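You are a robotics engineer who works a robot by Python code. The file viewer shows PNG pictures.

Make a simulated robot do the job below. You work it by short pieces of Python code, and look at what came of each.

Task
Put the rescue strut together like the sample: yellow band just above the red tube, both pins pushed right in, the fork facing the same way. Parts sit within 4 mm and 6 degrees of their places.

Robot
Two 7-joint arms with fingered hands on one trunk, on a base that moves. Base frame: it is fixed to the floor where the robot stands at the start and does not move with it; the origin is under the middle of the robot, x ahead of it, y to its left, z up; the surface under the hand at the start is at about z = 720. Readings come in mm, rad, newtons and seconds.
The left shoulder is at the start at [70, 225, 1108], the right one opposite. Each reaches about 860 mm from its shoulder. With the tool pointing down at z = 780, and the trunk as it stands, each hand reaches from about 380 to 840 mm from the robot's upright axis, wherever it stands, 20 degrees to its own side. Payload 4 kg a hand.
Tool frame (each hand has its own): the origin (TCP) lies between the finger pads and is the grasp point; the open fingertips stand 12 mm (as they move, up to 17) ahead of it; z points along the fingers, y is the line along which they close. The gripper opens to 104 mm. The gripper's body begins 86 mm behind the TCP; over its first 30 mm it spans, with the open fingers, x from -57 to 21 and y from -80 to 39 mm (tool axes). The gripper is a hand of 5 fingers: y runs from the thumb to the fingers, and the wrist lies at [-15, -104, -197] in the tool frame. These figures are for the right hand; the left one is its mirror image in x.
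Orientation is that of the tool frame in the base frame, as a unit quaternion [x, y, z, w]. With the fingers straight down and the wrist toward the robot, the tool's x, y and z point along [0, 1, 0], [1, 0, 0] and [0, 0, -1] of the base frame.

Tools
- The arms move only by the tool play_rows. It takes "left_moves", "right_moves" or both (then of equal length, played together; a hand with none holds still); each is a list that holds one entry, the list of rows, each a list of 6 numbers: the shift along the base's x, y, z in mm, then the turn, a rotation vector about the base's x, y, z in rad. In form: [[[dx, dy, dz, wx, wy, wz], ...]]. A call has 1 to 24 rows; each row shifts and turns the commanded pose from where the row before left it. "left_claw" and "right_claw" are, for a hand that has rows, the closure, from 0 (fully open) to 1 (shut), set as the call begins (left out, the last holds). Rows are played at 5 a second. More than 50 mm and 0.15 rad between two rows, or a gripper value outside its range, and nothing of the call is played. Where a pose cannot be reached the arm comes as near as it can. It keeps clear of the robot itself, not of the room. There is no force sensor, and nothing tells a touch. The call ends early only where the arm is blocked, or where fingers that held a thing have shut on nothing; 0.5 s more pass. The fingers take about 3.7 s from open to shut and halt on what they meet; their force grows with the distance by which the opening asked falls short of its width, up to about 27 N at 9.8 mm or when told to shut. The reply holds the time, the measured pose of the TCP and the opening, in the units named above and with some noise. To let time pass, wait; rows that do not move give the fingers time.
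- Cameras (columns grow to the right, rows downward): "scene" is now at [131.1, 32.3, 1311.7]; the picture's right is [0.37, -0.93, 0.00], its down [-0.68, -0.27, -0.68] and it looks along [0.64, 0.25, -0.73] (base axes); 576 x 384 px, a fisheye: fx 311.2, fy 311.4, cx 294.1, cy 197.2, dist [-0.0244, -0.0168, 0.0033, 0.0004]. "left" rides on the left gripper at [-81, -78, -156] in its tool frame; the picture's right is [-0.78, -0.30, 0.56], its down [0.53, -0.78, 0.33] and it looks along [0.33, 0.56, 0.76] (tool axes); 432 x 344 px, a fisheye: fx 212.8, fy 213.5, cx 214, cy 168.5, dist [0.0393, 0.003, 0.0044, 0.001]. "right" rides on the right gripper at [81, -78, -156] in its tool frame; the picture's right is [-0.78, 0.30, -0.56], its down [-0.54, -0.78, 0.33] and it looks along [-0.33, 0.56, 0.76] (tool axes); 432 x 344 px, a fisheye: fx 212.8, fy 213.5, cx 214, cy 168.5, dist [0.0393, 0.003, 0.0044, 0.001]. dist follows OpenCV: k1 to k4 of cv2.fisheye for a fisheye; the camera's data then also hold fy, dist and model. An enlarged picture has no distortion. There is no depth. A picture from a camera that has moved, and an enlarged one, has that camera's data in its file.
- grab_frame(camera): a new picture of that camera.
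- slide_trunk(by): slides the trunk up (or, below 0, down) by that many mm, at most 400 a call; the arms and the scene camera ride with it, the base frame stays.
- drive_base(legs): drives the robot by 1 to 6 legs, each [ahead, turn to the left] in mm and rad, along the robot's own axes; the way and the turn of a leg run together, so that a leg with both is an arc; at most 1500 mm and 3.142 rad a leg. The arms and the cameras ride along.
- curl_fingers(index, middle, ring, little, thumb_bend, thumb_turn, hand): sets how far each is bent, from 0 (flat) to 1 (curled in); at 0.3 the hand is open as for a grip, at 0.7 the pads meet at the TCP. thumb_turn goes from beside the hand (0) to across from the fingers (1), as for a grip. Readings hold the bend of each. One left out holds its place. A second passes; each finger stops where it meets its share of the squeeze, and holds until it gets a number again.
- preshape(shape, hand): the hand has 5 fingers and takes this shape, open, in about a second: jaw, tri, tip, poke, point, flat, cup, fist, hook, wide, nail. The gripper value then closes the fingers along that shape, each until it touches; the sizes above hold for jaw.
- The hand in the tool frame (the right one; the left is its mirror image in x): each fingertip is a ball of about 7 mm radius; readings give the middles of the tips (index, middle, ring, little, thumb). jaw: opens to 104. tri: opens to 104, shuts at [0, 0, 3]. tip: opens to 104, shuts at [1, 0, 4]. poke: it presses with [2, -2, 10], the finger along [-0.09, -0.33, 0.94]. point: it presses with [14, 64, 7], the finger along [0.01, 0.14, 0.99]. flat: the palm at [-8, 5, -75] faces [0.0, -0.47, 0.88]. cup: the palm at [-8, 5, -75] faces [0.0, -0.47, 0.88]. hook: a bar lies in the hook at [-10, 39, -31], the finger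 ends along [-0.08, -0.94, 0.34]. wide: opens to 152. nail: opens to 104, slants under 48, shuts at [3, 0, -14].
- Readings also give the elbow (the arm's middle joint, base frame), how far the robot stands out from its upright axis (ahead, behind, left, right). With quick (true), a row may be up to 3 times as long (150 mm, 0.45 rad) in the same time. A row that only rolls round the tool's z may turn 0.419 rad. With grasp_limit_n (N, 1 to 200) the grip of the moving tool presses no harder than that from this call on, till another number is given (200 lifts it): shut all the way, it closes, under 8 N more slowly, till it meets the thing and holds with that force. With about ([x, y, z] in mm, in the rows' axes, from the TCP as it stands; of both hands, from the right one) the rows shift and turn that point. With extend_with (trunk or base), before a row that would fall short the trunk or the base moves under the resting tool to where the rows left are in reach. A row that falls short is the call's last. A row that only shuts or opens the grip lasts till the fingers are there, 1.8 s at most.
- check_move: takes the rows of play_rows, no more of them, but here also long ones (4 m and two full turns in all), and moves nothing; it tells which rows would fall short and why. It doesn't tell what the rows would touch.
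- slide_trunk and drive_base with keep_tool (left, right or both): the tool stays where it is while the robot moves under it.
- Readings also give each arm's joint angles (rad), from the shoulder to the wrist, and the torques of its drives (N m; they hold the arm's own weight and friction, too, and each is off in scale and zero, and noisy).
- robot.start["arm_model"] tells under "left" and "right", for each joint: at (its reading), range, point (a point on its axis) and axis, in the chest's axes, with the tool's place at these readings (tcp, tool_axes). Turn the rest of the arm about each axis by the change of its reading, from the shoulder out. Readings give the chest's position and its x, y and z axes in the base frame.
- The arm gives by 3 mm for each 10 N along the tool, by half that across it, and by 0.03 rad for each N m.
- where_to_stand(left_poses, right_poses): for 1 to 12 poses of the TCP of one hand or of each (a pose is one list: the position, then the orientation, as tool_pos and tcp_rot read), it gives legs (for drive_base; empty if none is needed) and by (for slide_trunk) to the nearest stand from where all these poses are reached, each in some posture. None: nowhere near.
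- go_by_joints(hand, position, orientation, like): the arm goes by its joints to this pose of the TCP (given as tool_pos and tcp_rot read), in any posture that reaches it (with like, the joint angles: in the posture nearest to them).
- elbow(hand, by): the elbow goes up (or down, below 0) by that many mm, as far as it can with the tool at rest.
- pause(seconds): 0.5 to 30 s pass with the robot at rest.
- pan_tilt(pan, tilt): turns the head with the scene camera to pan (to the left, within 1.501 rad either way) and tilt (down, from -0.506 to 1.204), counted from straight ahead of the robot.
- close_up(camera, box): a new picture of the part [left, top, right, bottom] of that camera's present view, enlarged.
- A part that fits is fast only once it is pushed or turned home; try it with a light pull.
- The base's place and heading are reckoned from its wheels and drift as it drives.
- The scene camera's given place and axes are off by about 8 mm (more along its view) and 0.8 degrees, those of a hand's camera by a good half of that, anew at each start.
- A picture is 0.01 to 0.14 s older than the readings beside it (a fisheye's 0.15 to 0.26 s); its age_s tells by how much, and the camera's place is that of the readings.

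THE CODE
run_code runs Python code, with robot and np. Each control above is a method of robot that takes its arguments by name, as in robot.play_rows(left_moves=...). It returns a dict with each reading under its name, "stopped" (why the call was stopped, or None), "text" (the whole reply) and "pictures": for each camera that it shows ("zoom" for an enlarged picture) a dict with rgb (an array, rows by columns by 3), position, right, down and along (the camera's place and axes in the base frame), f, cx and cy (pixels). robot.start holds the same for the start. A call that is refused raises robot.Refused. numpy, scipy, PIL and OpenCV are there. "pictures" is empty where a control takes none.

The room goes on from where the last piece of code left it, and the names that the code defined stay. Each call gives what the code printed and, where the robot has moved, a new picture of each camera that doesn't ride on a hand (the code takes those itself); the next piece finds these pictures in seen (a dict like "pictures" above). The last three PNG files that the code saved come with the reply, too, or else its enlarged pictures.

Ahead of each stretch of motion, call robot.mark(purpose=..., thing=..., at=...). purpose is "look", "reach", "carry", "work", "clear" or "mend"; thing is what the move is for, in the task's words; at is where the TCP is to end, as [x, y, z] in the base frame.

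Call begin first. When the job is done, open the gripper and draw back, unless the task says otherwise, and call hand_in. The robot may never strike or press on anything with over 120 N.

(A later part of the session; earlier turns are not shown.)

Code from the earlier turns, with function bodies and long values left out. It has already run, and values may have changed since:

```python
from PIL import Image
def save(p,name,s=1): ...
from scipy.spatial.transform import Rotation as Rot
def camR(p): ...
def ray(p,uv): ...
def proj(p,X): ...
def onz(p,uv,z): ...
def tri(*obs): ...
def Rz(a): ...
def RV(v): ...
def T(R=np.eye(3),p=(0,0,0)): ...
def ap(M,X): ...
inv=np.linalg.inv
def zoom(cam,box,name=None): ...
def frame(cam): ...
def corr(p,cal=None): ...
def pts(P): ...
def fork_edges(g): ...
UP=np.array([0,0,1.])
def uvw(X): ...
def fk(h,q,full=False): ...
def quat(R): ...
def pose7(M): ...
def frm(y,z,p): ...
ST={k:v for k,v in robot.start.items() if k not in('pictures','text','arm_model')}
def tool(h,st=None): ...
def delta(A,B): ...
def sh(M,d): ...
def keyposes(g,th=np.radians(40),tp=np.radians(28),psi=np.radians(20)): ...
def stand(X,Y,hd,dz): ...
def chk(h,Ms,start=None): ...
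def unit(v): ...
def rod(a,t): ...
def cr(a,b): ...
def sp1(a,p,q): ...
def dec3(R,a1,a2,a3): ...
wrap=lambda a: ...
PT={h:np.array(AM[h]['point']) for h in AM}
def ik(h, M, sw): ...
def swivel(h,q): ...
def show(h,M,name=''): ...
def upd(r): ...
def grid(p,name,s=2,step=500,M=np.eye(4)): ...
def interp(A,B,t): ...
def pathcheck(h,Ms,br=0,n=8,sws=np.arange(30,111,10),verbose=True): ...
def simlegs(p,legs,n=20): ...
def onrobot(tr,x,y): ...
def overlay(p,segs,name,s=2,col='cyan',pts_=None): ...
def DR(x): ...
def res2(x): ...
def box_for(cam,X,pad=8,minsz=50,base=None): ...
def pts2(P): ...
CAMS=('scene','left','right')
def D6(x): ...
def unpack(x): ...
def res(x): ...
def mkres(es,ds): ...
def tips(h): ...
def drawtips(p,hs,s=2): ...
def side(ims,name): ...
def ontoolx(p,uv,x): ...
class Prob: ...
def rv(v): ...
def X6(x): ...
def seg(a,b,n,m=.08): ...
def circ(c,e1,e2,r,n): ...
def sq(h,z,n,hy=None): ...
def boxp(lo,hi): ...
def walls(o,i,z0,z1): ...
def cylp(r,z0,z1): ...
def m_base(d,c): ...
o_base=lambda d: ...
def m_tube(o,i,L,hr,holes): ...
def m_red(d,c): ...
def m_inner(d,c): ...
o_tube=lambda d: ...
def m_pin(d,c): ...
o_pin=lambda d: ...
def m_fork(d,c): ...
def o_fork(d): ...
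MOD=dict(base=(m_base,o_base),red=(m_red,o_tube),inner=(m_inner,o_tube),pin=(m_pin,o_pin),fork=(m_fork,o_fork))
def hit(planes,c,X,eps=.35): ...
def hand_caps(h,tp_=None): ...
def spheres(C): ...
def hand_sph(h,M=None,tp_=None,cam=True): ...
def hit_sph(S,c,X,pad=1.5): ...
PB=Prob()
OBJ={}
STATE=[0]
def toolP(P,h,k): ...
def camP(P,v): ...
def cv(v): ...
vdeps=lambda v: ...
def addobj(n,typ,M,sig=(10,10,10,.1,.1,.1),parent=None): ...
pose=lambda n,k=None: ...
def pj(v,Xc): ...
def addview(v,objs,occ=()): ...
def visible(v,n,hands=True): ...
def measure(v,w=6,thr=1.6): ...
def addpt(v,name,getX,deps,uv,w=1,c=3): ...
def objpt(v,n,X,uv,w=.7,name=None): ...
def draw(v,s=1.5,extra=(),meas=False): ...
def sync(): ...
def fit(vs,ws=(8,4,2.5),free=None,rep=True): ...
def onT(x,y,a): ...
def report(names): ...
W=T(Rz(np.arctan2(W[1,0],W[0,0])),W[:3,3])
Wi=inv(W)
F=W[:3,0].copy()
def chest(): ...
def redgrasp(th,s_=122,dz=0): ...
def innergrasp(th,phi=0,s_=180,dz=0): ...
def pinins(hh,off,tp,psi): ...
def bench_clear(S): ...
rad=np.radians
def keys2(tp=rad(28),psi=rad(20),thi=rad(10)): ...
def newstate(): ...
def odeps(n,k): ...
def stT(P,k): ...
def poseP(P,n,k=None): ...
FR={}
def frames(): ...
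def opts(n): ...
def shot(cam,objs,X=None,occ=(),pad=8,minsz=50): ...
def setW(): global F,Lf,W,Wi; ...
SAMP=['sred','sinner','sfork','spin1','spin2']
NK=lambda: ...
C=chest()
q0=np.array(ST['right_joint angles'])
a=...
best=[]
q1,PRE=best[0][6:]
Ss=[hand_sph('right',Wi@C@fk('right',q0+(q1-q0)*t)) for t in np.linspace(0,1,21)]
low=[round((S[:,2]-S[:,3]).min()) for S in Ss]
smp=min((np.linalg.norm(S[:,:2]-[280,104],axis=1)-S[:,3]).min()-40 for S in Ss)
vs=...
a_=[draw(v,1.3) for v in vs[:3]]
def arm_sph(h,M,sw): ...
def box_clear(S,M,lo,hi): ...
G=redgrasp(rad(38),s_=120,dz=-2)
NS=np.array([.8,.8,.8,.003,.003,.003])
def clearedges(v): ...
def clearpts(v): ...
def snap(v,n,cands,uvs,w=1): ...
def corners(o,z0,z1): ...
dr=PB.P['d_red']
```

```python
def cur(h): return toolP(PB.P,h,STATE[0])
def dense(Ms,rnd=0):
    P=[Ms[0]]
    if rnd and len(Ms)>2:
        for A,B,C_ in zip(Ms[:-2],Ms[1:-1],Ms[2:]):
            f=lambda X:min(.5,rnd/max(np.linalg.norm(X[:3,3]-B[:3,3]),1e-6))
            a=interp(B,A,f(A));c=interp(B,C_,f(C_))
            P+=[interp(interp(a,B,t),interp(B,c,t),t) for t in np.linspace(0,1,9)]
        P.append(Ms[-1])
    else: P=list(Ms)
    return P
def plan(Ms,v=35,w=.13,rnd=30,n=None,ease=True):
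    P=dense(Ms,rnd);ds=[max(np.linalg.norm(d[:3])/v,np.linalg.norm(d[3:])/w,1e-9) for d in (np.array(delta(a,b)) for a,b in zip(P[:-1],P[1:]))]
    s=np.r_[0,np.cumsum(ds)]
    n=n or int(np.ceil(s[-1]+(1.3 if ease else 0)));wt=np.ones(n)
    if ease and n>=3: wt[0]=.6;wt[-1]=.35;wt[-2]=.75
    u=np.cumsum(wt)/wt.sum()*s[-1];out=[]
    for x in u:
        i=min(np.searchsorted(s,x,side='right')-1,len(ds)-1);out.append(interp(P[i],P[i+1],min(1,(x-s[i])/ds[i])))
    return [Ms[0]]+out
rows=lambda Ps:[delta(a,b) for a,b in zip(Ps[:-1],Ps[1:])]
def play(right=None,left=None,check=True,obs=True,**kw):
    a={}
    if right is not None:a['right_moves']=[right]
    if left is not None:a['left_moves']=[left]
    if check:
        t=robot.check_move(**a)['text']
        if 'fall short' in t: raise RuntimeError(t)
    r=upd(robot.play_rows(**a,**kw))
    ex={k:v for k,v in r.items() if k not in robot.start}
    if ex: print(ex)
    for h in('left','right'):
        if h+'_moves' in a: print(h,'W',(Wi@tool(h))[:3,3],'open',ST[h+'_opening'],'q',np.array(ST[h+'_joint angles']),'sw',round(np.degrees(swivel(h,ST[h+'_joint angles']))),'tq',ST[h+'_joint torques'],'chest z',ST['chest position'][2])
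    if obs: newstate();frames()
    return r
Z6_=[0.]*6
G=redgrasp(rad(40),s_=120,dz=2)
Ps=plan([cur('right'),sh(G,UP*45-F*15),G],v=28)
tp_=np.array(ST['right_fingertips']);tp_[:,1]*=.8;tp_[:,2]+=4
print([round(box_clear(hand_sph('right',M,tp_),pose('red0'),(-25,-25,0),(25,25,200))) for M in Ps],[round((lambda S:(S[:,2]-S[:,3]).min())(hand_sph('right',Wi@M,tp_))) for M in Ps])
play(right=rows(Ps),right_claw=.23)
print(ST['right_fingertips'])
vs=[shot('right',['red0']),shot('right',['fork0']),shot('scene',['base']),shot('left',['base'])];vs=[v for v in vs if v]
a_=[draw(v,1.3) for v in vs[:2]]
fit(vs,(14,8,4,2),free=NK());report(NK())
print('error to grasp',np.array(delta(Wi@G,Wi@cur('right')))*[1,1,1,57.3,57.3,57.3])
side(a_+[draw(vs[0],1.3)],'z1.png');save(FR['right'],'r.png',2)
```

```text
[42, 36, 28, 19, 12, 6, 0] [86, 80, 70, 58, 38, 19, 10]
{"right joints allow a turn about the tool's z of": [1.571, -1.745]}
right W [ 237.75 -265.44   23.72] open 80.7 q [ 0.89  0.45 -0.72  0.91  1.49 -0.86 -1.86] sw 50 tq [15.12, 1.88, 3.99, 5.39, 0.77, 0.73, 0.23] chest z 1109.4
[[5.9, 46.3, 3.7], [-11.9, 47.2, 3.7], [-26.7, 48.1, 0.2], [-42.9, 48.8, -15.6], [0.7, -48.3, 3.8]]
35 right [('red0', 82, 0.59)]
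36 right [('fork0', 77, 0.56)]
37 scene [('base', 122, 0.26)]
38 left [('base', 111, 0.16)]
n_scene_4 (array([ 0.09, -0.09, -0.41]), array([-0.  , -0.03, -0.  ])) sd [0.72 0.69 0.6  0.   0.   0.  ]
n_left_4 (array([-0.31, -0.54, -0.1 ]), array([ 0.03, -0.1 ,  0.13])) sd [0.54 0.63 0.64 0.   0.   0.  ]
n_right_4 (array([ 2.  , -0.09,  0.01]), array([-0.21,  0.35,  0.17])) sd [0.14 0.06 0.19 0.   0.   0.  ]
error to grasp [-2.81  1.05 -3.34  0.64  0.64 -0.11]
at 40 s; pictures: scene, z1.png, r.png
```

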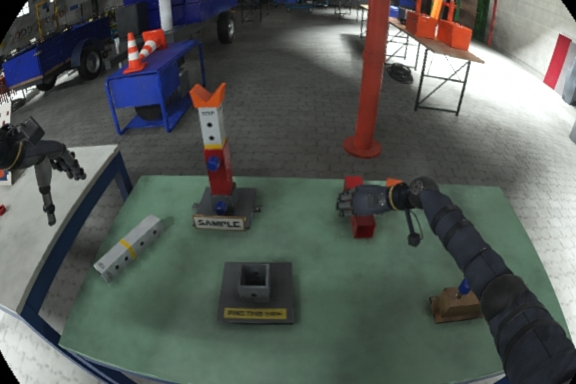

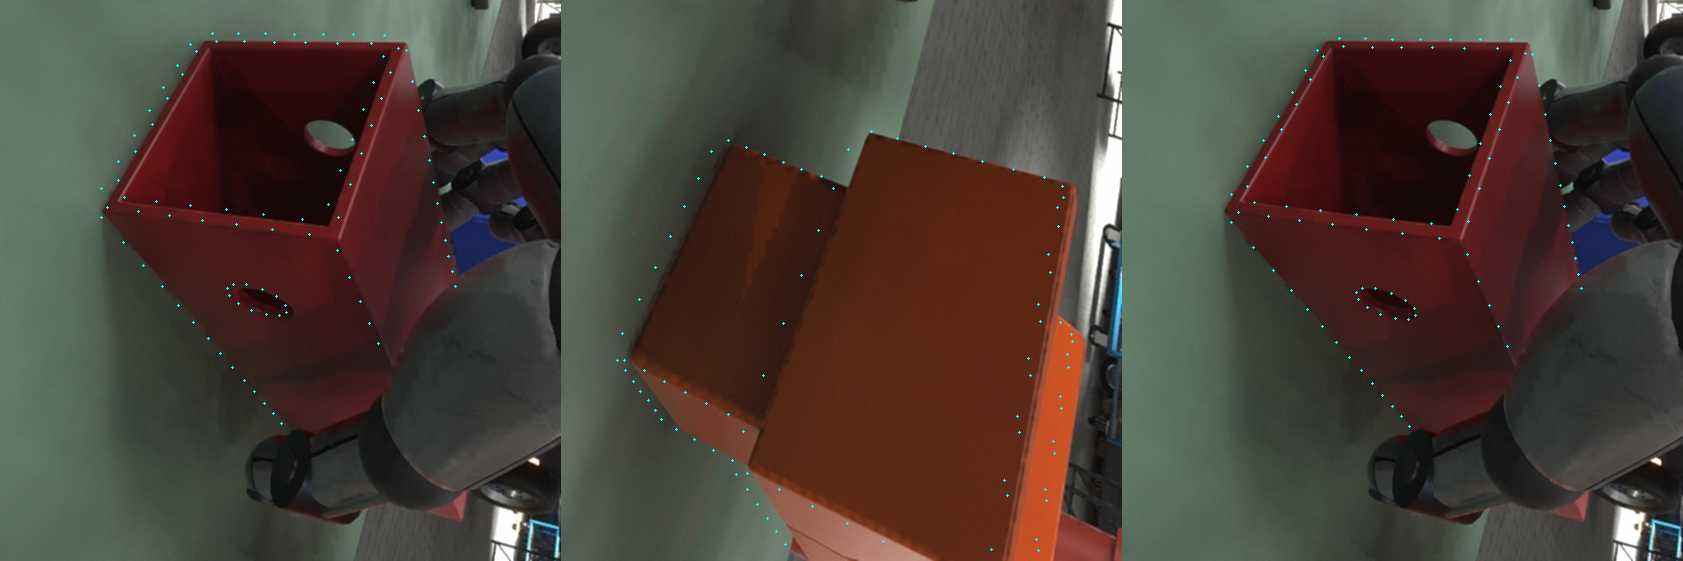

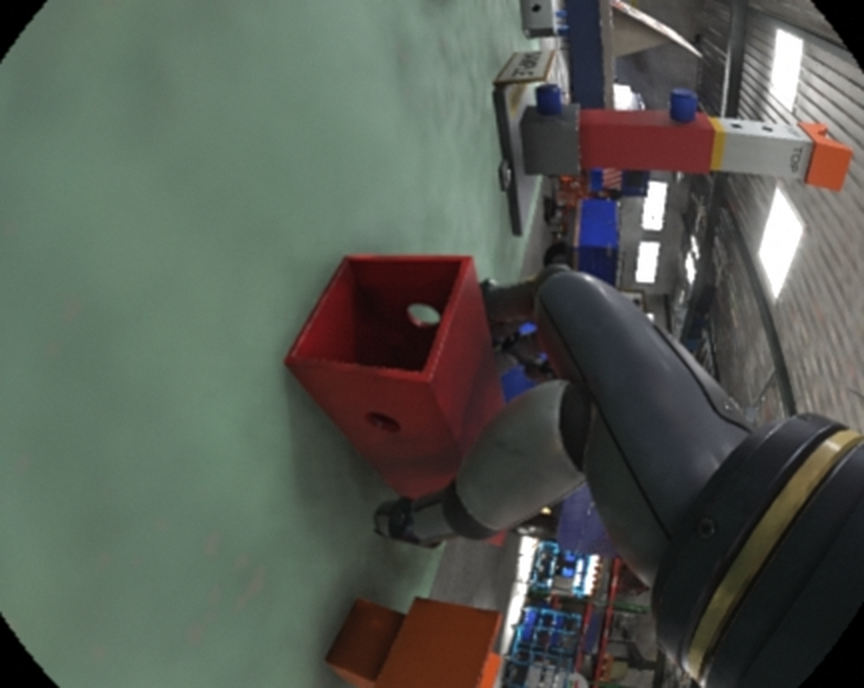

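```python
vs+=[shot('right',SAMP,occ=['sbase'])]
fit(vs,(8,4),free=NK(),rep=False);fit(vs,(3,2));report(['zt','cal_right','n_right_3']+NK());setW()
G=redgrasp(rad(40),s_=120,dz=2);e=np.array(delta(cur('right'),G));e[:3]-=F*(e[:3]@F);print(W[:3,:3].T@e[:3])
play(right=[[float(x) for x in e]]+[Z6_]*7,right_claw=1)
print(ST['right_fingertips'],ST['right_bend'])
def attach(new,old,h,k=None,sig=(4,4,4,.1,.1,.1)):
    addobj(new,OBJ[old]['typ'],inv(toolP(PB.P,h,k or STATE[0]))@pose(old,k),sig,h)
def carry_noise():
    for c in CAMS: PB.P['n_%s_%d'%(c,STATE[0])][:]=PB.P['n_%s_%d'%(c,STATE[0]-1)]
carry_noise();attach('red1','red0','right')
vs=[shot('right',['red1']),shot('scene',['red1'],pad=20)]
side([draw(v,1.3) for v in vs],'z1.png')
```

```text
35 right [('red0', 83, 0.42)]
36 right [('fork0', 82, 0.31)]
37 scene [('base', 123, 0.26)]
38 left [('base', 111, 0.17)]
39 right [('sred', 56, 0.23), ('sinner', 80, 0.14), ('sfork', 60, 0.26), ('spin1', 62, 0.76), ('spin2', 64, 0.4)]
zt [718.24] sd [0.82]
cal_right (array([-2.83, -1.7 , -3.  ]), array([ 0.1 ,  0.22, -0.14])) sd [0.53 0.56 0.78 0.   0.   0.  ]
n_right_3 (array([-2.2 , -1.19, -0.69]), array([-0.12, -0.68,  0.1 ])) sd [0.54 0.52 0.51 0.   0.   0.  ]
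n_scene_4 (array([ 0.07, -0.08, -0.29]), array([ 0.01, -0.02, -0.  ])) sd [0.73 0.72 0.65 0.   0.   0.  ]
n_left_4 (array([-0.21, -0.36, -0.08]), array([ 0.01, -0.08,  0.09])) sd [0.62 0.67 0.68 0.   0.   0.  ]
n_right_4 (array([ 1.18, -0.06, -0.02]), array([-0.17,  0.29,  0.02])) sd [0.52 0.54 0.53 0.   0.   0.  ]
[-0.   -0.91  3.27]
{"right joints allow a turn about the tool's z of": [1.571, -1.92]}
right W [ 237.15 -265.55   26.63] open 46.2 q [ 0.89  0.46 -0.73  0.93  1.48 -0.86 -1.85] sw 50 tq [14.83, 1.99, 4.3, 5.33, 0.88, 0.67, 0.18] chest z 1109.4
[[6.8, 29.2, 4.4], [-10.8, 30.0, 3.5], [-27.4, 29.4, 0.1], [-43.2, 23.2, -11.5], [0.1, -33.7, 3.0]] [0.53, 0.52, 0.53, 0.6, 0.53, 1.0]
at 42 s; pictures: scene, z1.png
```

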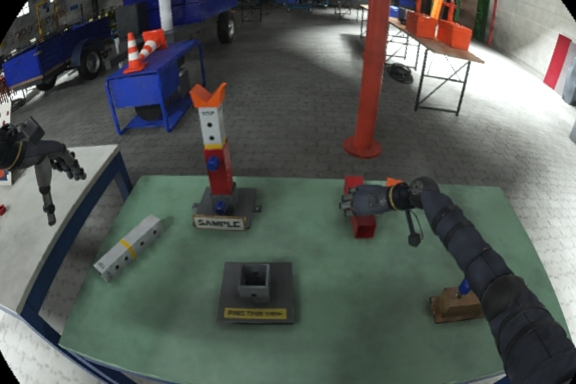

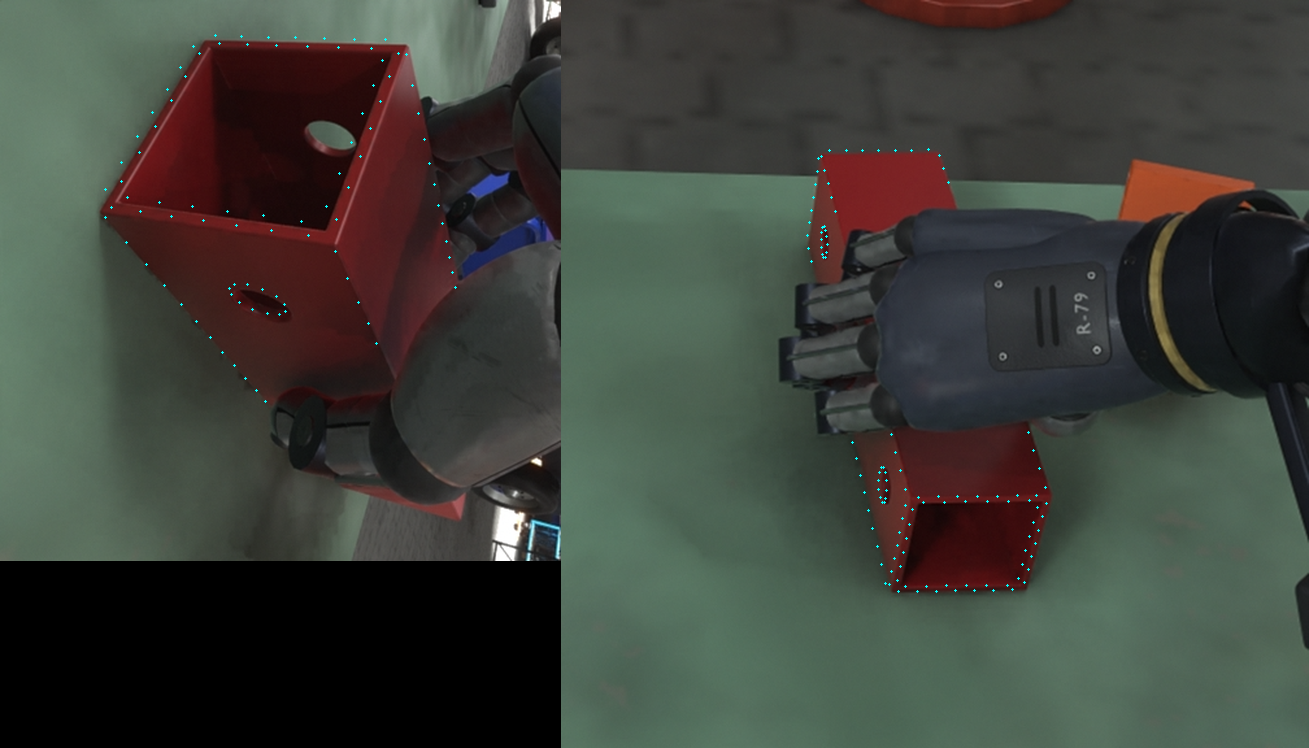

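```python
fit(vs,(8,4,2),free=['o_red1']+NK());report(['o_red1']+NK())
def inhand(n): return inv(cur(OBJ[n]['parent']))@pose(n)
def target(n,Mt,ydir):
    H=inhand(n);c=[Mt@T(Rz(a))@inv(H) for a in(0,np.pi)]
    return max(c,key=lambda M:M[:3,1]@ydir)
def obstacles():
    B=pose('base');Sm=pose('sbase')
    return dict(table=(W,(-225,-900,-60),(430,480,0)),plate=(B,(-80,-80,0),(80,80,12)),socket=(B,(-31,-31,0),(31,31,72)),sample=(Sm,(-55,-37,0),(65,37,363)),splate=(Sm,(-80,-100,0),(85,100,45)),
      fork=(pose('fork0'),(-36,-24,0),(36,24,70)),p1=(pose('p1'),(-14,-14,-28),(14,14,80)),p2=(pose('p2'),(-14,-14,-28),(14,14,80)),rack=(W,(-105,-550,0),(-50,-407,60)),inner=(pose('inner0'),(-22,-22,0),(22,22,221)))
def clear(Ss,skip=(),extra={}):
    out={}
    for n,(M,lo,hi) in {**obstacles(),**extra}.items():
        if n in skip: continue
        c=[round(box_clear(S,M,lo,hi)) for S in Ss if S is not None]
        if min(c)<45: out[n]=c
    c=[round(bench_clear(S)) for S in Ss if S is not None]
    if min(c)<45: out['bench']=c
    return out
def held_sph(n,M):
    t=OBJ[n]['typ'];X=ap(M@inhand(n),MOD[t][0](PB.P['d_'+t],np.array([100.,0,0]))[:,:3]);return np.c_[X,np.zeros(len(X))]
def review(h,Ps,held=None,skip=(),extra={},tp_=None,sw=55):
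    print(len(Ps)-1,'rows');print('hand',clear([hand_sph(h,M,tp_) for M in Ps],skip,extra));print('arm',clear([arm_sph(h,M,rad(sw)) for M in Ps],skip,extra))
    if held: print('held',clear([held_sph(held,M) for M in Ps],skip,extra))
    print(robot.check_move(**{h+'_moves':[rows(Ps)]})['text'].split('\n')[0])
B=pose('base');hs=PB.P['d_base'][2]
E=target('red1',B@T(p=[0,0,hs+12]),F);A=cur('right')
Ps=plan([A,sh(A,UP*70-F*10),sh(E,UP*35),E],v=35,w=.13,rnd=35)
review('right',Ps,'red1')
```

```text
40 right [('red1', 80, 0.63)]
41 scene [('red1', 107, 0.2)]
o_red1 (array([-0.27,  0.31,  0.18]), array([-0.19,  0.3 , -0.29])) sd [0.42 0.62 0.68 0.   0.   0.  ]
n_scene_5 (array([-0.1 , -0.13, -0.06]), array([ 0.16, -0.05, -0.  ])) sd [0.76 0.76 0.76 0.   0.   0.  ]
n_left_5 (array([0., 0., 0.]), array([0., 0., 0.])) sd [0.8 0.8 0.8 0.  0.  0. ]
n_right_5 (array([ 0.12, -0.1 ,  0.08]), array([-0.01,  0.08, -0.01])) sd [0.76 0.76 0.76 0.   0.   0.  ]
20 rows
hand {'table': [11, 31, 65, 91, 99, 106, 113, 120, 128, 136, 145, 154, 163, 173, 183, 194, 199, 203, 203, 186, 174], 'fork': [35, 37, 43, 70, 95, 119, 145, 170, 196, 214, 230, 247, 265, 282, 300, 313, 328, 344, 360, 359, 354]}
arm {'p2': [41, 50, 66, 76, 79, 81, 83, 86, 88, 87, 87, 86, 85, 83, 81, 79, 76, 73, 70, 67, 66]}
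held {'table': [0, 20, 52, 66, 66, 64, 62, 61, 61, 61, 62, 64, 67, 71, 77, 84, 92, 102, 110, 96, 84], 'socket': [248, 246, 240, 216, 194, 174, 158, 147, 142, 142, 138, 127, 112, 93, 70, 43, 22, 30, 38, 24, 12]}
every row is in reach
at 42 s; pictures: scene
```

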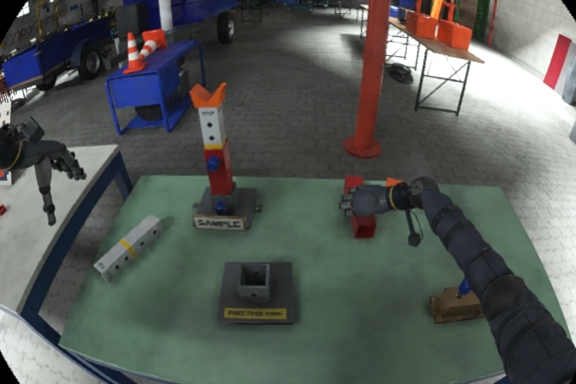

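```python
def mark(p,t,M): robot.mark(purpose=p,thing=t,at=[round(float(v),1) for v in M[:3,3]])
Ps=plan([A,sh(A,UP*85-F*10),sh(E,UP*40),E],v=35,w=.13,rnd=35)
mark('carry','red tube',sh(E,-UP*72))
play(right=rows(Ps));print(ST['right_fingertips'])
attach('red2','red1','right')
def junction(z0,z1,h=36): return ap(pose('base'),corners(h,z0,z1))
vs=[shot('right',['red2']),shot('scene',['red2','base']),shot('left',['red2','base']),shot('scene',['red2','base'],junction(40,125)),shot('left',['red2','base'],junction(40,125)),shot('right',['red2','base'],junction(12,100,80))]
side([draw(v,1) for v in vs[:3]],'z1.png');side([draw(v,1) for v in vs[3:]],'z2.png')
```

```text
{"right joints allow a turn about the tool's z of": [1.745, -0.873]}
right W [  2.8   -0.89 207.43] open 38.3 q [ 0.57  0.23 -0.64  2.07  0.52 -1.3   1.26] sw 29 tq [11.49, -2.92, 4.28, 6.17, 0.13, 1.62, 0.12] chest z 1109.6
[[5.4, 27.9, 3.6], [-10.8, 28.7, 3.6], [-28.1, 29.9, -0.4], [-42.2, 25.5, -11.7], [-1.2, -29.7, 2.6]]
at 46 s; pictures: scene, z1.png, z2.png
```

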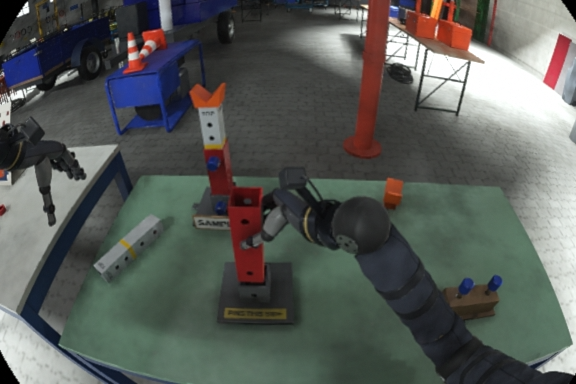

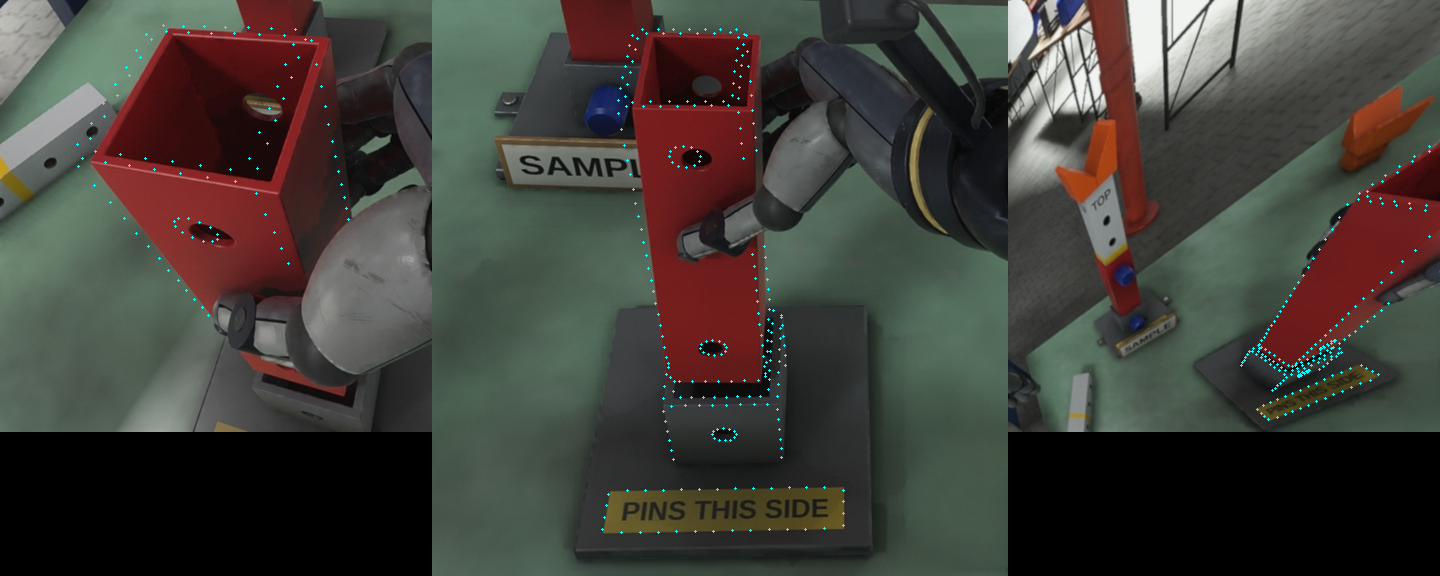

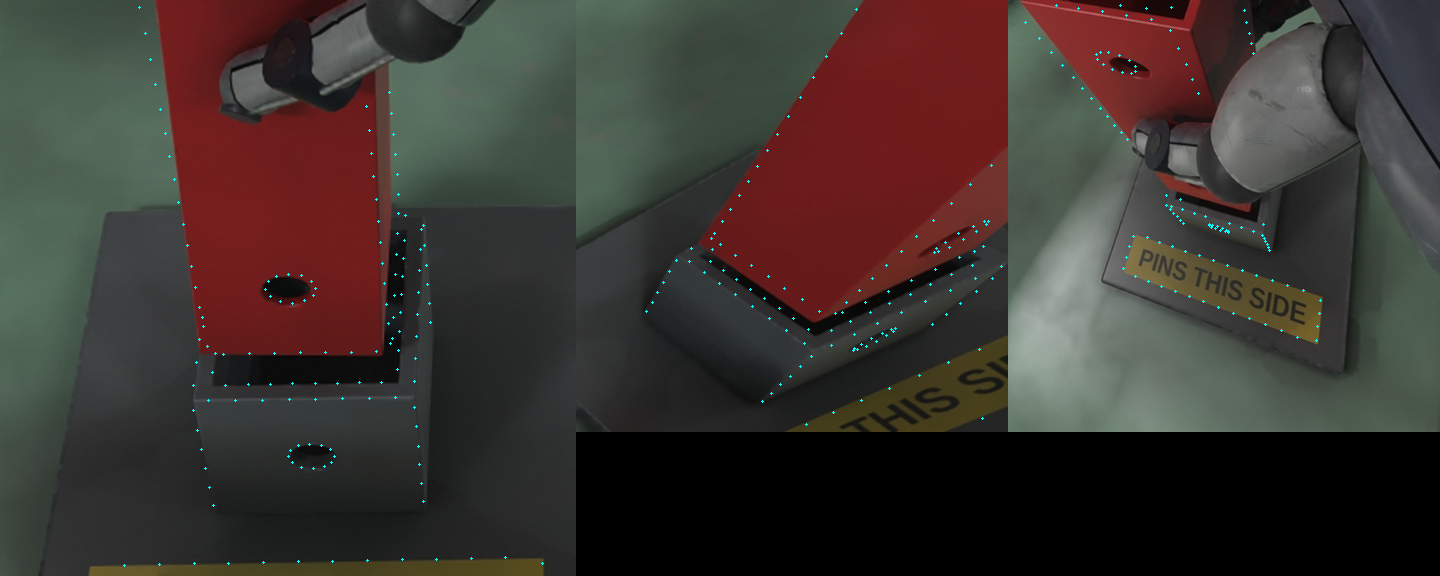

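```python
def seed(n,items,free=None):
    for v,c,uvs in items: snap(v,n,c,np.array(uvs,float))
    ids=[v['id'] for v,_,_ in items]
    for k_ in PB.blocks:
        if k_[1]=='pt' and k_[0] in ids: PB.blocks[k_]=PB.blocks[k_][:3]+(50,)
    PB.solve(free or ['o_'+n],it=5,only=lambda k_:k_[1]=='pt' and k_[0] in ids)
    for v,_,_ in items: clearpts(v)
dr=PB.P['d_red'];cr_=corners(dr[0],0,dr[2])
seed('red2',[(vs[0],corners(dr[0],dr[2],dr[2]),[(91,161),(170,29),(331,39),(276,192)]),(vs[1],cr_,[(201,105),(322,107),(329,36),(215,33)]),(vs[3],cr_,[(201,353),(383,355)])])
fit(vs,(6,4,2,2),free=['o_red2']+NK());report(['o_red2']+NK())
def rel(n,ref,z=0):
    M=inv(pose(ref)@T(Rz(np.pi) if pose(ref)[:3,0]@F<0 else np.eye(3),[0,0,z]))@pose(n)
    a=np.arctan2(M[1,0],M[0,0]);R=M[:3,:3]@Rz(-np.round(a/(np.pi/2))*np.pi/2)
    print(n,'in',ref,'pos',M[:3,3],'rot deg',np.degrees(Rot.from_matrix(R).as_rotvec()));return M
rel('red2','base',hs)
fit(vs,(2,2),rep=False);setW();hs=PB.P['d_base'][2];rel('red2','base',hs);report(['zt','d_base','d_red']+NK())
side([draw(v,1) for v in vs[:3]],'z1.png');side([draw(v,1) for v in vs[3:]],'z2.png');print('elbow',ap(Wi,ST['right_elbow']))
```

```text
42 right [('red2', 84, 0.2)]
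43 scene [('red2', 127, 0.27), ('base', 99, 0.26)]
44 left [('red2', 97, 0.24), ('base', 86, 0.21)]
45 scene [('red2', 54, 0.41), ('base', 80, 0.35)]
46 left [('red2', 52, 0.27), ('base', 71, 0.28)]
47 right [('red2', 40, 0.25), ('base', 64, 0.24)]
o_red2 (array([0.41, 0.73, 3.07]), array([-0.14,  2.28, -0.18])) sd [0.2  0.17 0.28 0.   0.   0.  ]
n_scene_6 (array([-0.25, -0.1 , -0.21]), array([ 0.01, -0.03, -0.06])) sd [0.66 0.62 0.59 0.   0.   0.  ]
n_left_6 (array([-0.26, -0.38, -0.2 ]), array([ 0.06, -0.07,  0.08])) sd [0.54 0.58 0.53 0.   0.   0.  ]
n_right_6 (array([ 0.05, -0.07,  0.05]), array([-0.02,  0.16,  0.01])) sd [0.26 0.25 0.3  0.   0.   0.  ]
red2 in base pos [ 1.88  3.21 10.46] rot deg [ 2.49 -0.45  0.08]
red2 in base pos [ 1.82  3.2  10.51] rot deg [ 2.5  -0.44  0.07]
zt [718.34] sd [0.78]
d_base [30.63 25.72 71.96 42.66  6.5  12.35 46.16 70.33 65.38] sd [0.05 0.05 0.44 0.47 0.09 0.48 0.14 0.15 0.12]
d_red [ 24.96  22.22 200.76   6.56  30.4   29.84] sd [0.04 0.06 0.36 0.09 0.3  0.21]
n_scene_6 (array([-0.17, -0.04, -0.13]), array([-0.02, -0.02, -0.04])) sd [0.69 0.67 0.64 0.   0.   0.  ]
n_left_6 (array([-0.24, -0.34, -0.14]), array([ 0.04, -0.06,  0.07])) sd [0.6  0.62 0.61 0.   0.   0.  ]
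n_right_6 (array([ 0.01, -0.01,  0.11]), array([-0.01,  0.12,  0.01])) sd [0.51 0.47 0.53 0.   0.   0.  ]
elbow [-240.91 -357.5   128.45]
at 46 s; pictures: z1.png, z2.png
```

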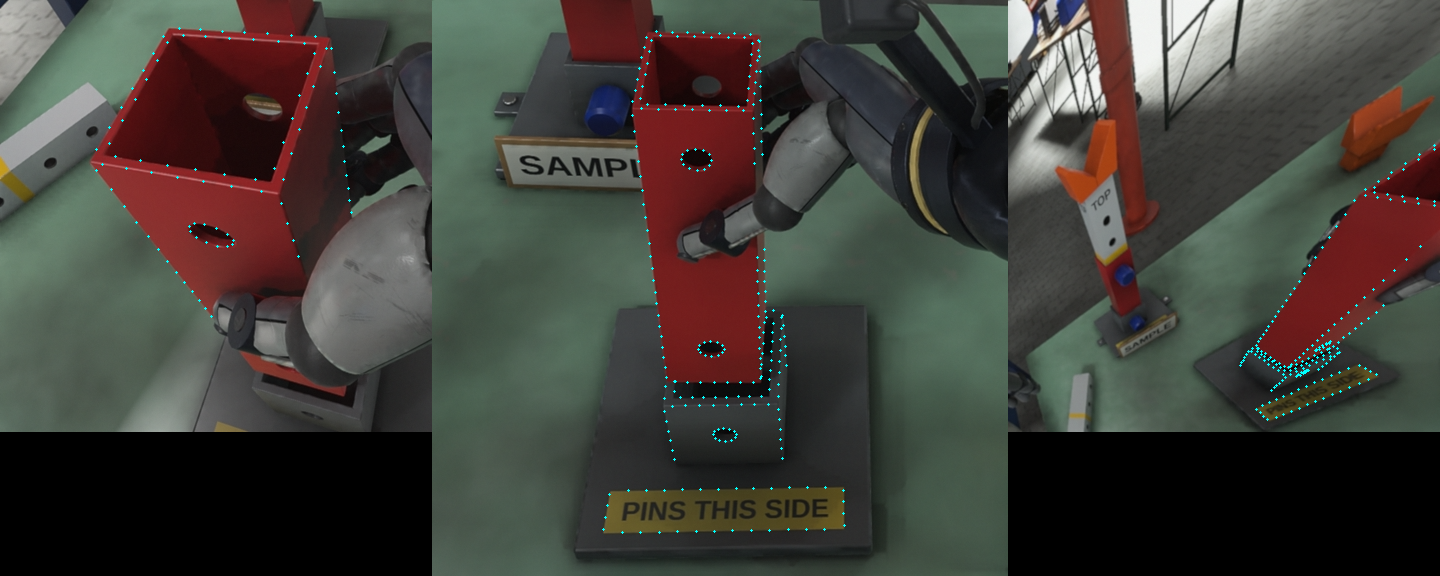

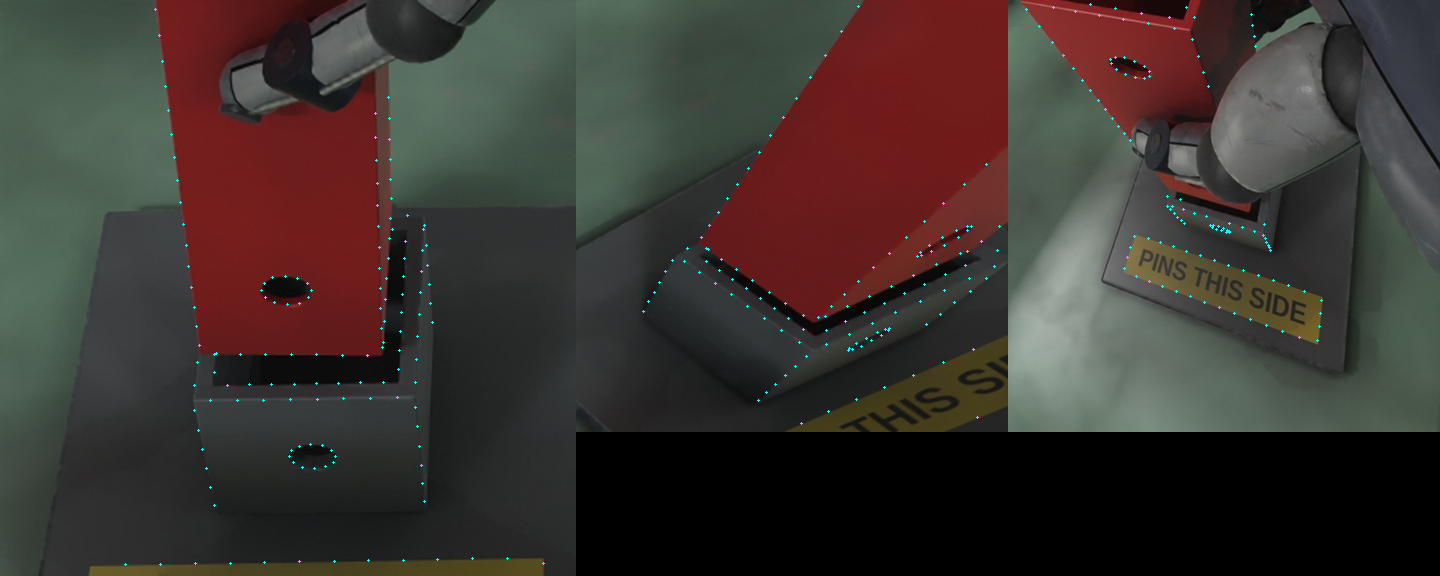

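```python
E=target('red2',pose('base')@T(p=[0,0,hs+3]),F)
play(right=rows(plan([cur('right'),E],n=3)));carry_noise()
attach('red3','red2','right',sig=(1,1,1,.01,.01,.01))
def look_red(n):
    vs=[shot('right',[n]),shot('scene',[n,'base']),shot('scene',[n,'base'],junction(40,125)),shot('left',[n,'base'],junction(12,125,60)),shot('right',[n,'base'],junction(12,100,70))]
    fit(vs,(6,4,2,2),free=['o_'+n]+NK());report(['o_'+n]);rel(n,'base',hs);side([draw(v,1) for v in vs[2:]],'z2.png');print('elbow',ap(Wi,ST['right_elbow']));return vs
vs=look_red('red3')
```

```text
{"right joints allow a turn about the tool's z of": [1.745, -4.014]}
right W [  1.33   0.63 199.45] open 38.3 q [ 0.59  0.22 -0.66  2.06  0.49 -1.34  1.26] sw 30 tq [11.56, -3.72, 4.2, 5.77, -0.09, 1.49, 0.2] chest z 1109.6
48 right [('red3', 84, 0.23)]
49 scene [('red3', 130, 0.36), ('base', 99, 0.25)]
50 scene [('red3', 57, 0.35), ('base', 80, 0.3)]
51 left [('red3', 64, 0.13), ('base', 90, 0.18)]
52 right [('red3', 39, 0.21), ('base', 44, 0.2)]
o_red3 (array([-0.61,  1.24,  1.02]), array([-0.14,  0.22, -0.06])) sd [0.2  0.19 0.28 0.   0.   0.  ]
red3 in base pos [ 0.07 -0.04  2.67] rot deg [0.29 0.11 0.02]
elbow [-233.4  -352.87  130.05]
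at 47 s; pictures: scene, z2.png
```

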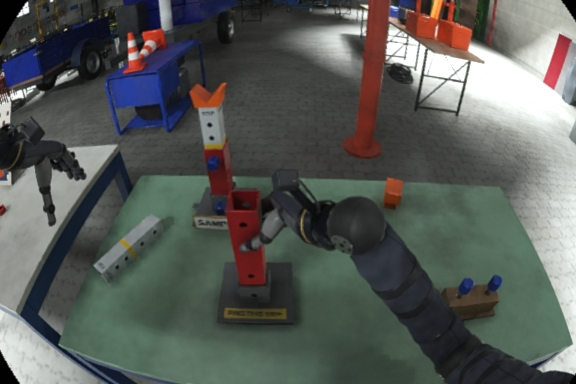

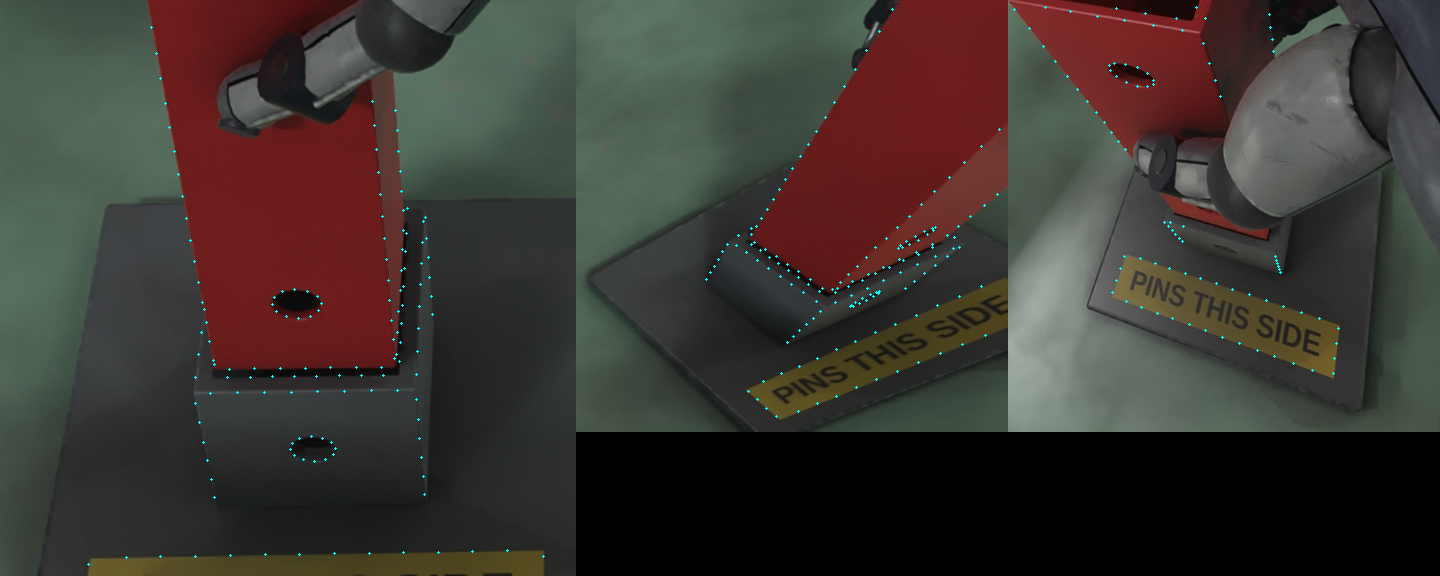

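```python
E=target('red3',pose('base')@T(p=[0,0,hs-9]),F)
play(right=rows(plan([cur('right'),E],n=3,ease=False)));carry_noise()
attach('red4','red3','right',sig=(2,2,2,.02,.02,.02));vs=look_red('red4')
M=rel('red4','base',hs);med=np.median(np.abs(PB.blocks[vs[0]['id'],'red4'][1](PB.P)))
if M[2,3]<-7 and med<.5:
    E=target('red4',pose('base')@T(p=[0,0,PB.P['d_base'][5]-1.5]),F)
    play(right=rows(plan([cur('right'),E],v=10)));carry_noise()
    attach('red5','red4','right',sig=(2,2,2,.02,.02,.02));vs=look_red('red5')
    side([draw(v,1.3) for v in vs[:2]],'z1.png')
```

```text
{"right joints allow a turn about the tool's z of": [1.745, -0.873]}
right W [  3.03   0.56 195.35] open 38.9 q [ 0.57  0.23 -0.67  2.06  0.48 -1.31  1.26] sw 29 tq [5.21, -0.95, 0.46, 2.91, 0.83, -0.31, -0.24] chest z 1109.9
53 right [('red4', 43, 0.64)]
54 scene [('red4', 55, 0.61), ('base', 88, 0.25)]
55 scene [('red4', 16, 0.47), ('base', 71, 0.34)]
56 left [('red4', 13, 1.31), ('base', 75, 0.31)]
57 right [('red4', 18, 0.61), ('base', 59, 0.14)]
o_red4 (array([ 1.45, -2.81,  1.61]), array([0.4 , 0.62, 1.07])) sd [0.29 0.36 0.34 0.   0.   0.  ]
red4 in base pos [-0.39  1.68 -1.58] rot deg [ 0.89  0.74 -0.5 ]
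elbow [-240.27 -355.49  123.55]
red4 in base pos [-0.39  1.68 -1.58] rot deg [ 0.89  0.74 -0.5 ]
at 48 s; pictures: scene, z2.png
```

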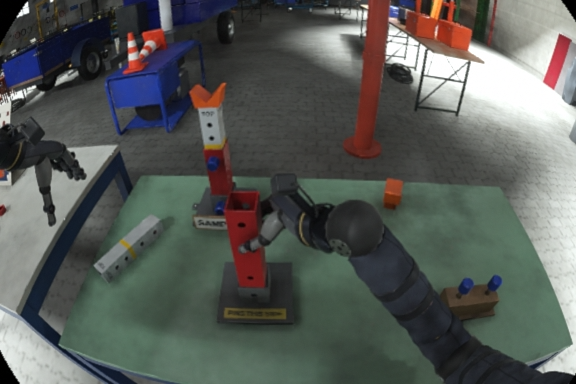

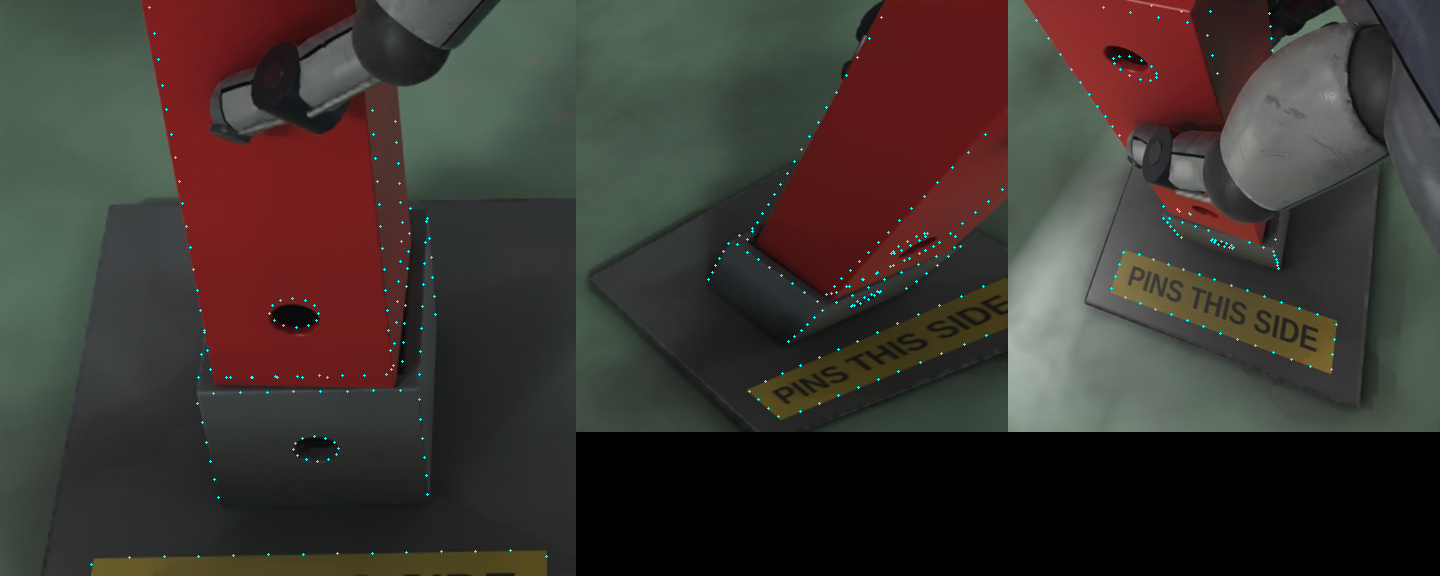

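```python
for v in vs: clearedges(v)
PB.P['o_red4'][:]=0;PB.sig['o_red4']=np.array([6,6,6,.1,.1,.1])
side([Image.fromarray(v['rgb']).resize((864,864),Image.LANCZOS) for v in vs[:2]],'z1.png')
zz=zoom('scene',box_for('scene',junction(60,85,32),2,40));zl=zoom('left',box_for('left',junction(60,85,32),2,40));zr=zoom('right',box_for('right',junction(60,85,32),2,40))
def bright(z,g_=.6,s=640): return Image.fromarray((255*(z['rgb']/255.)**g_).astype(np.uint8)).resize((s,s),Image.LANCZOS)
side([bright(z) for z in(zz,zl,zr)],'z2.png')
```

```text
at 48 s; pictures: z1.png, z2.png
```

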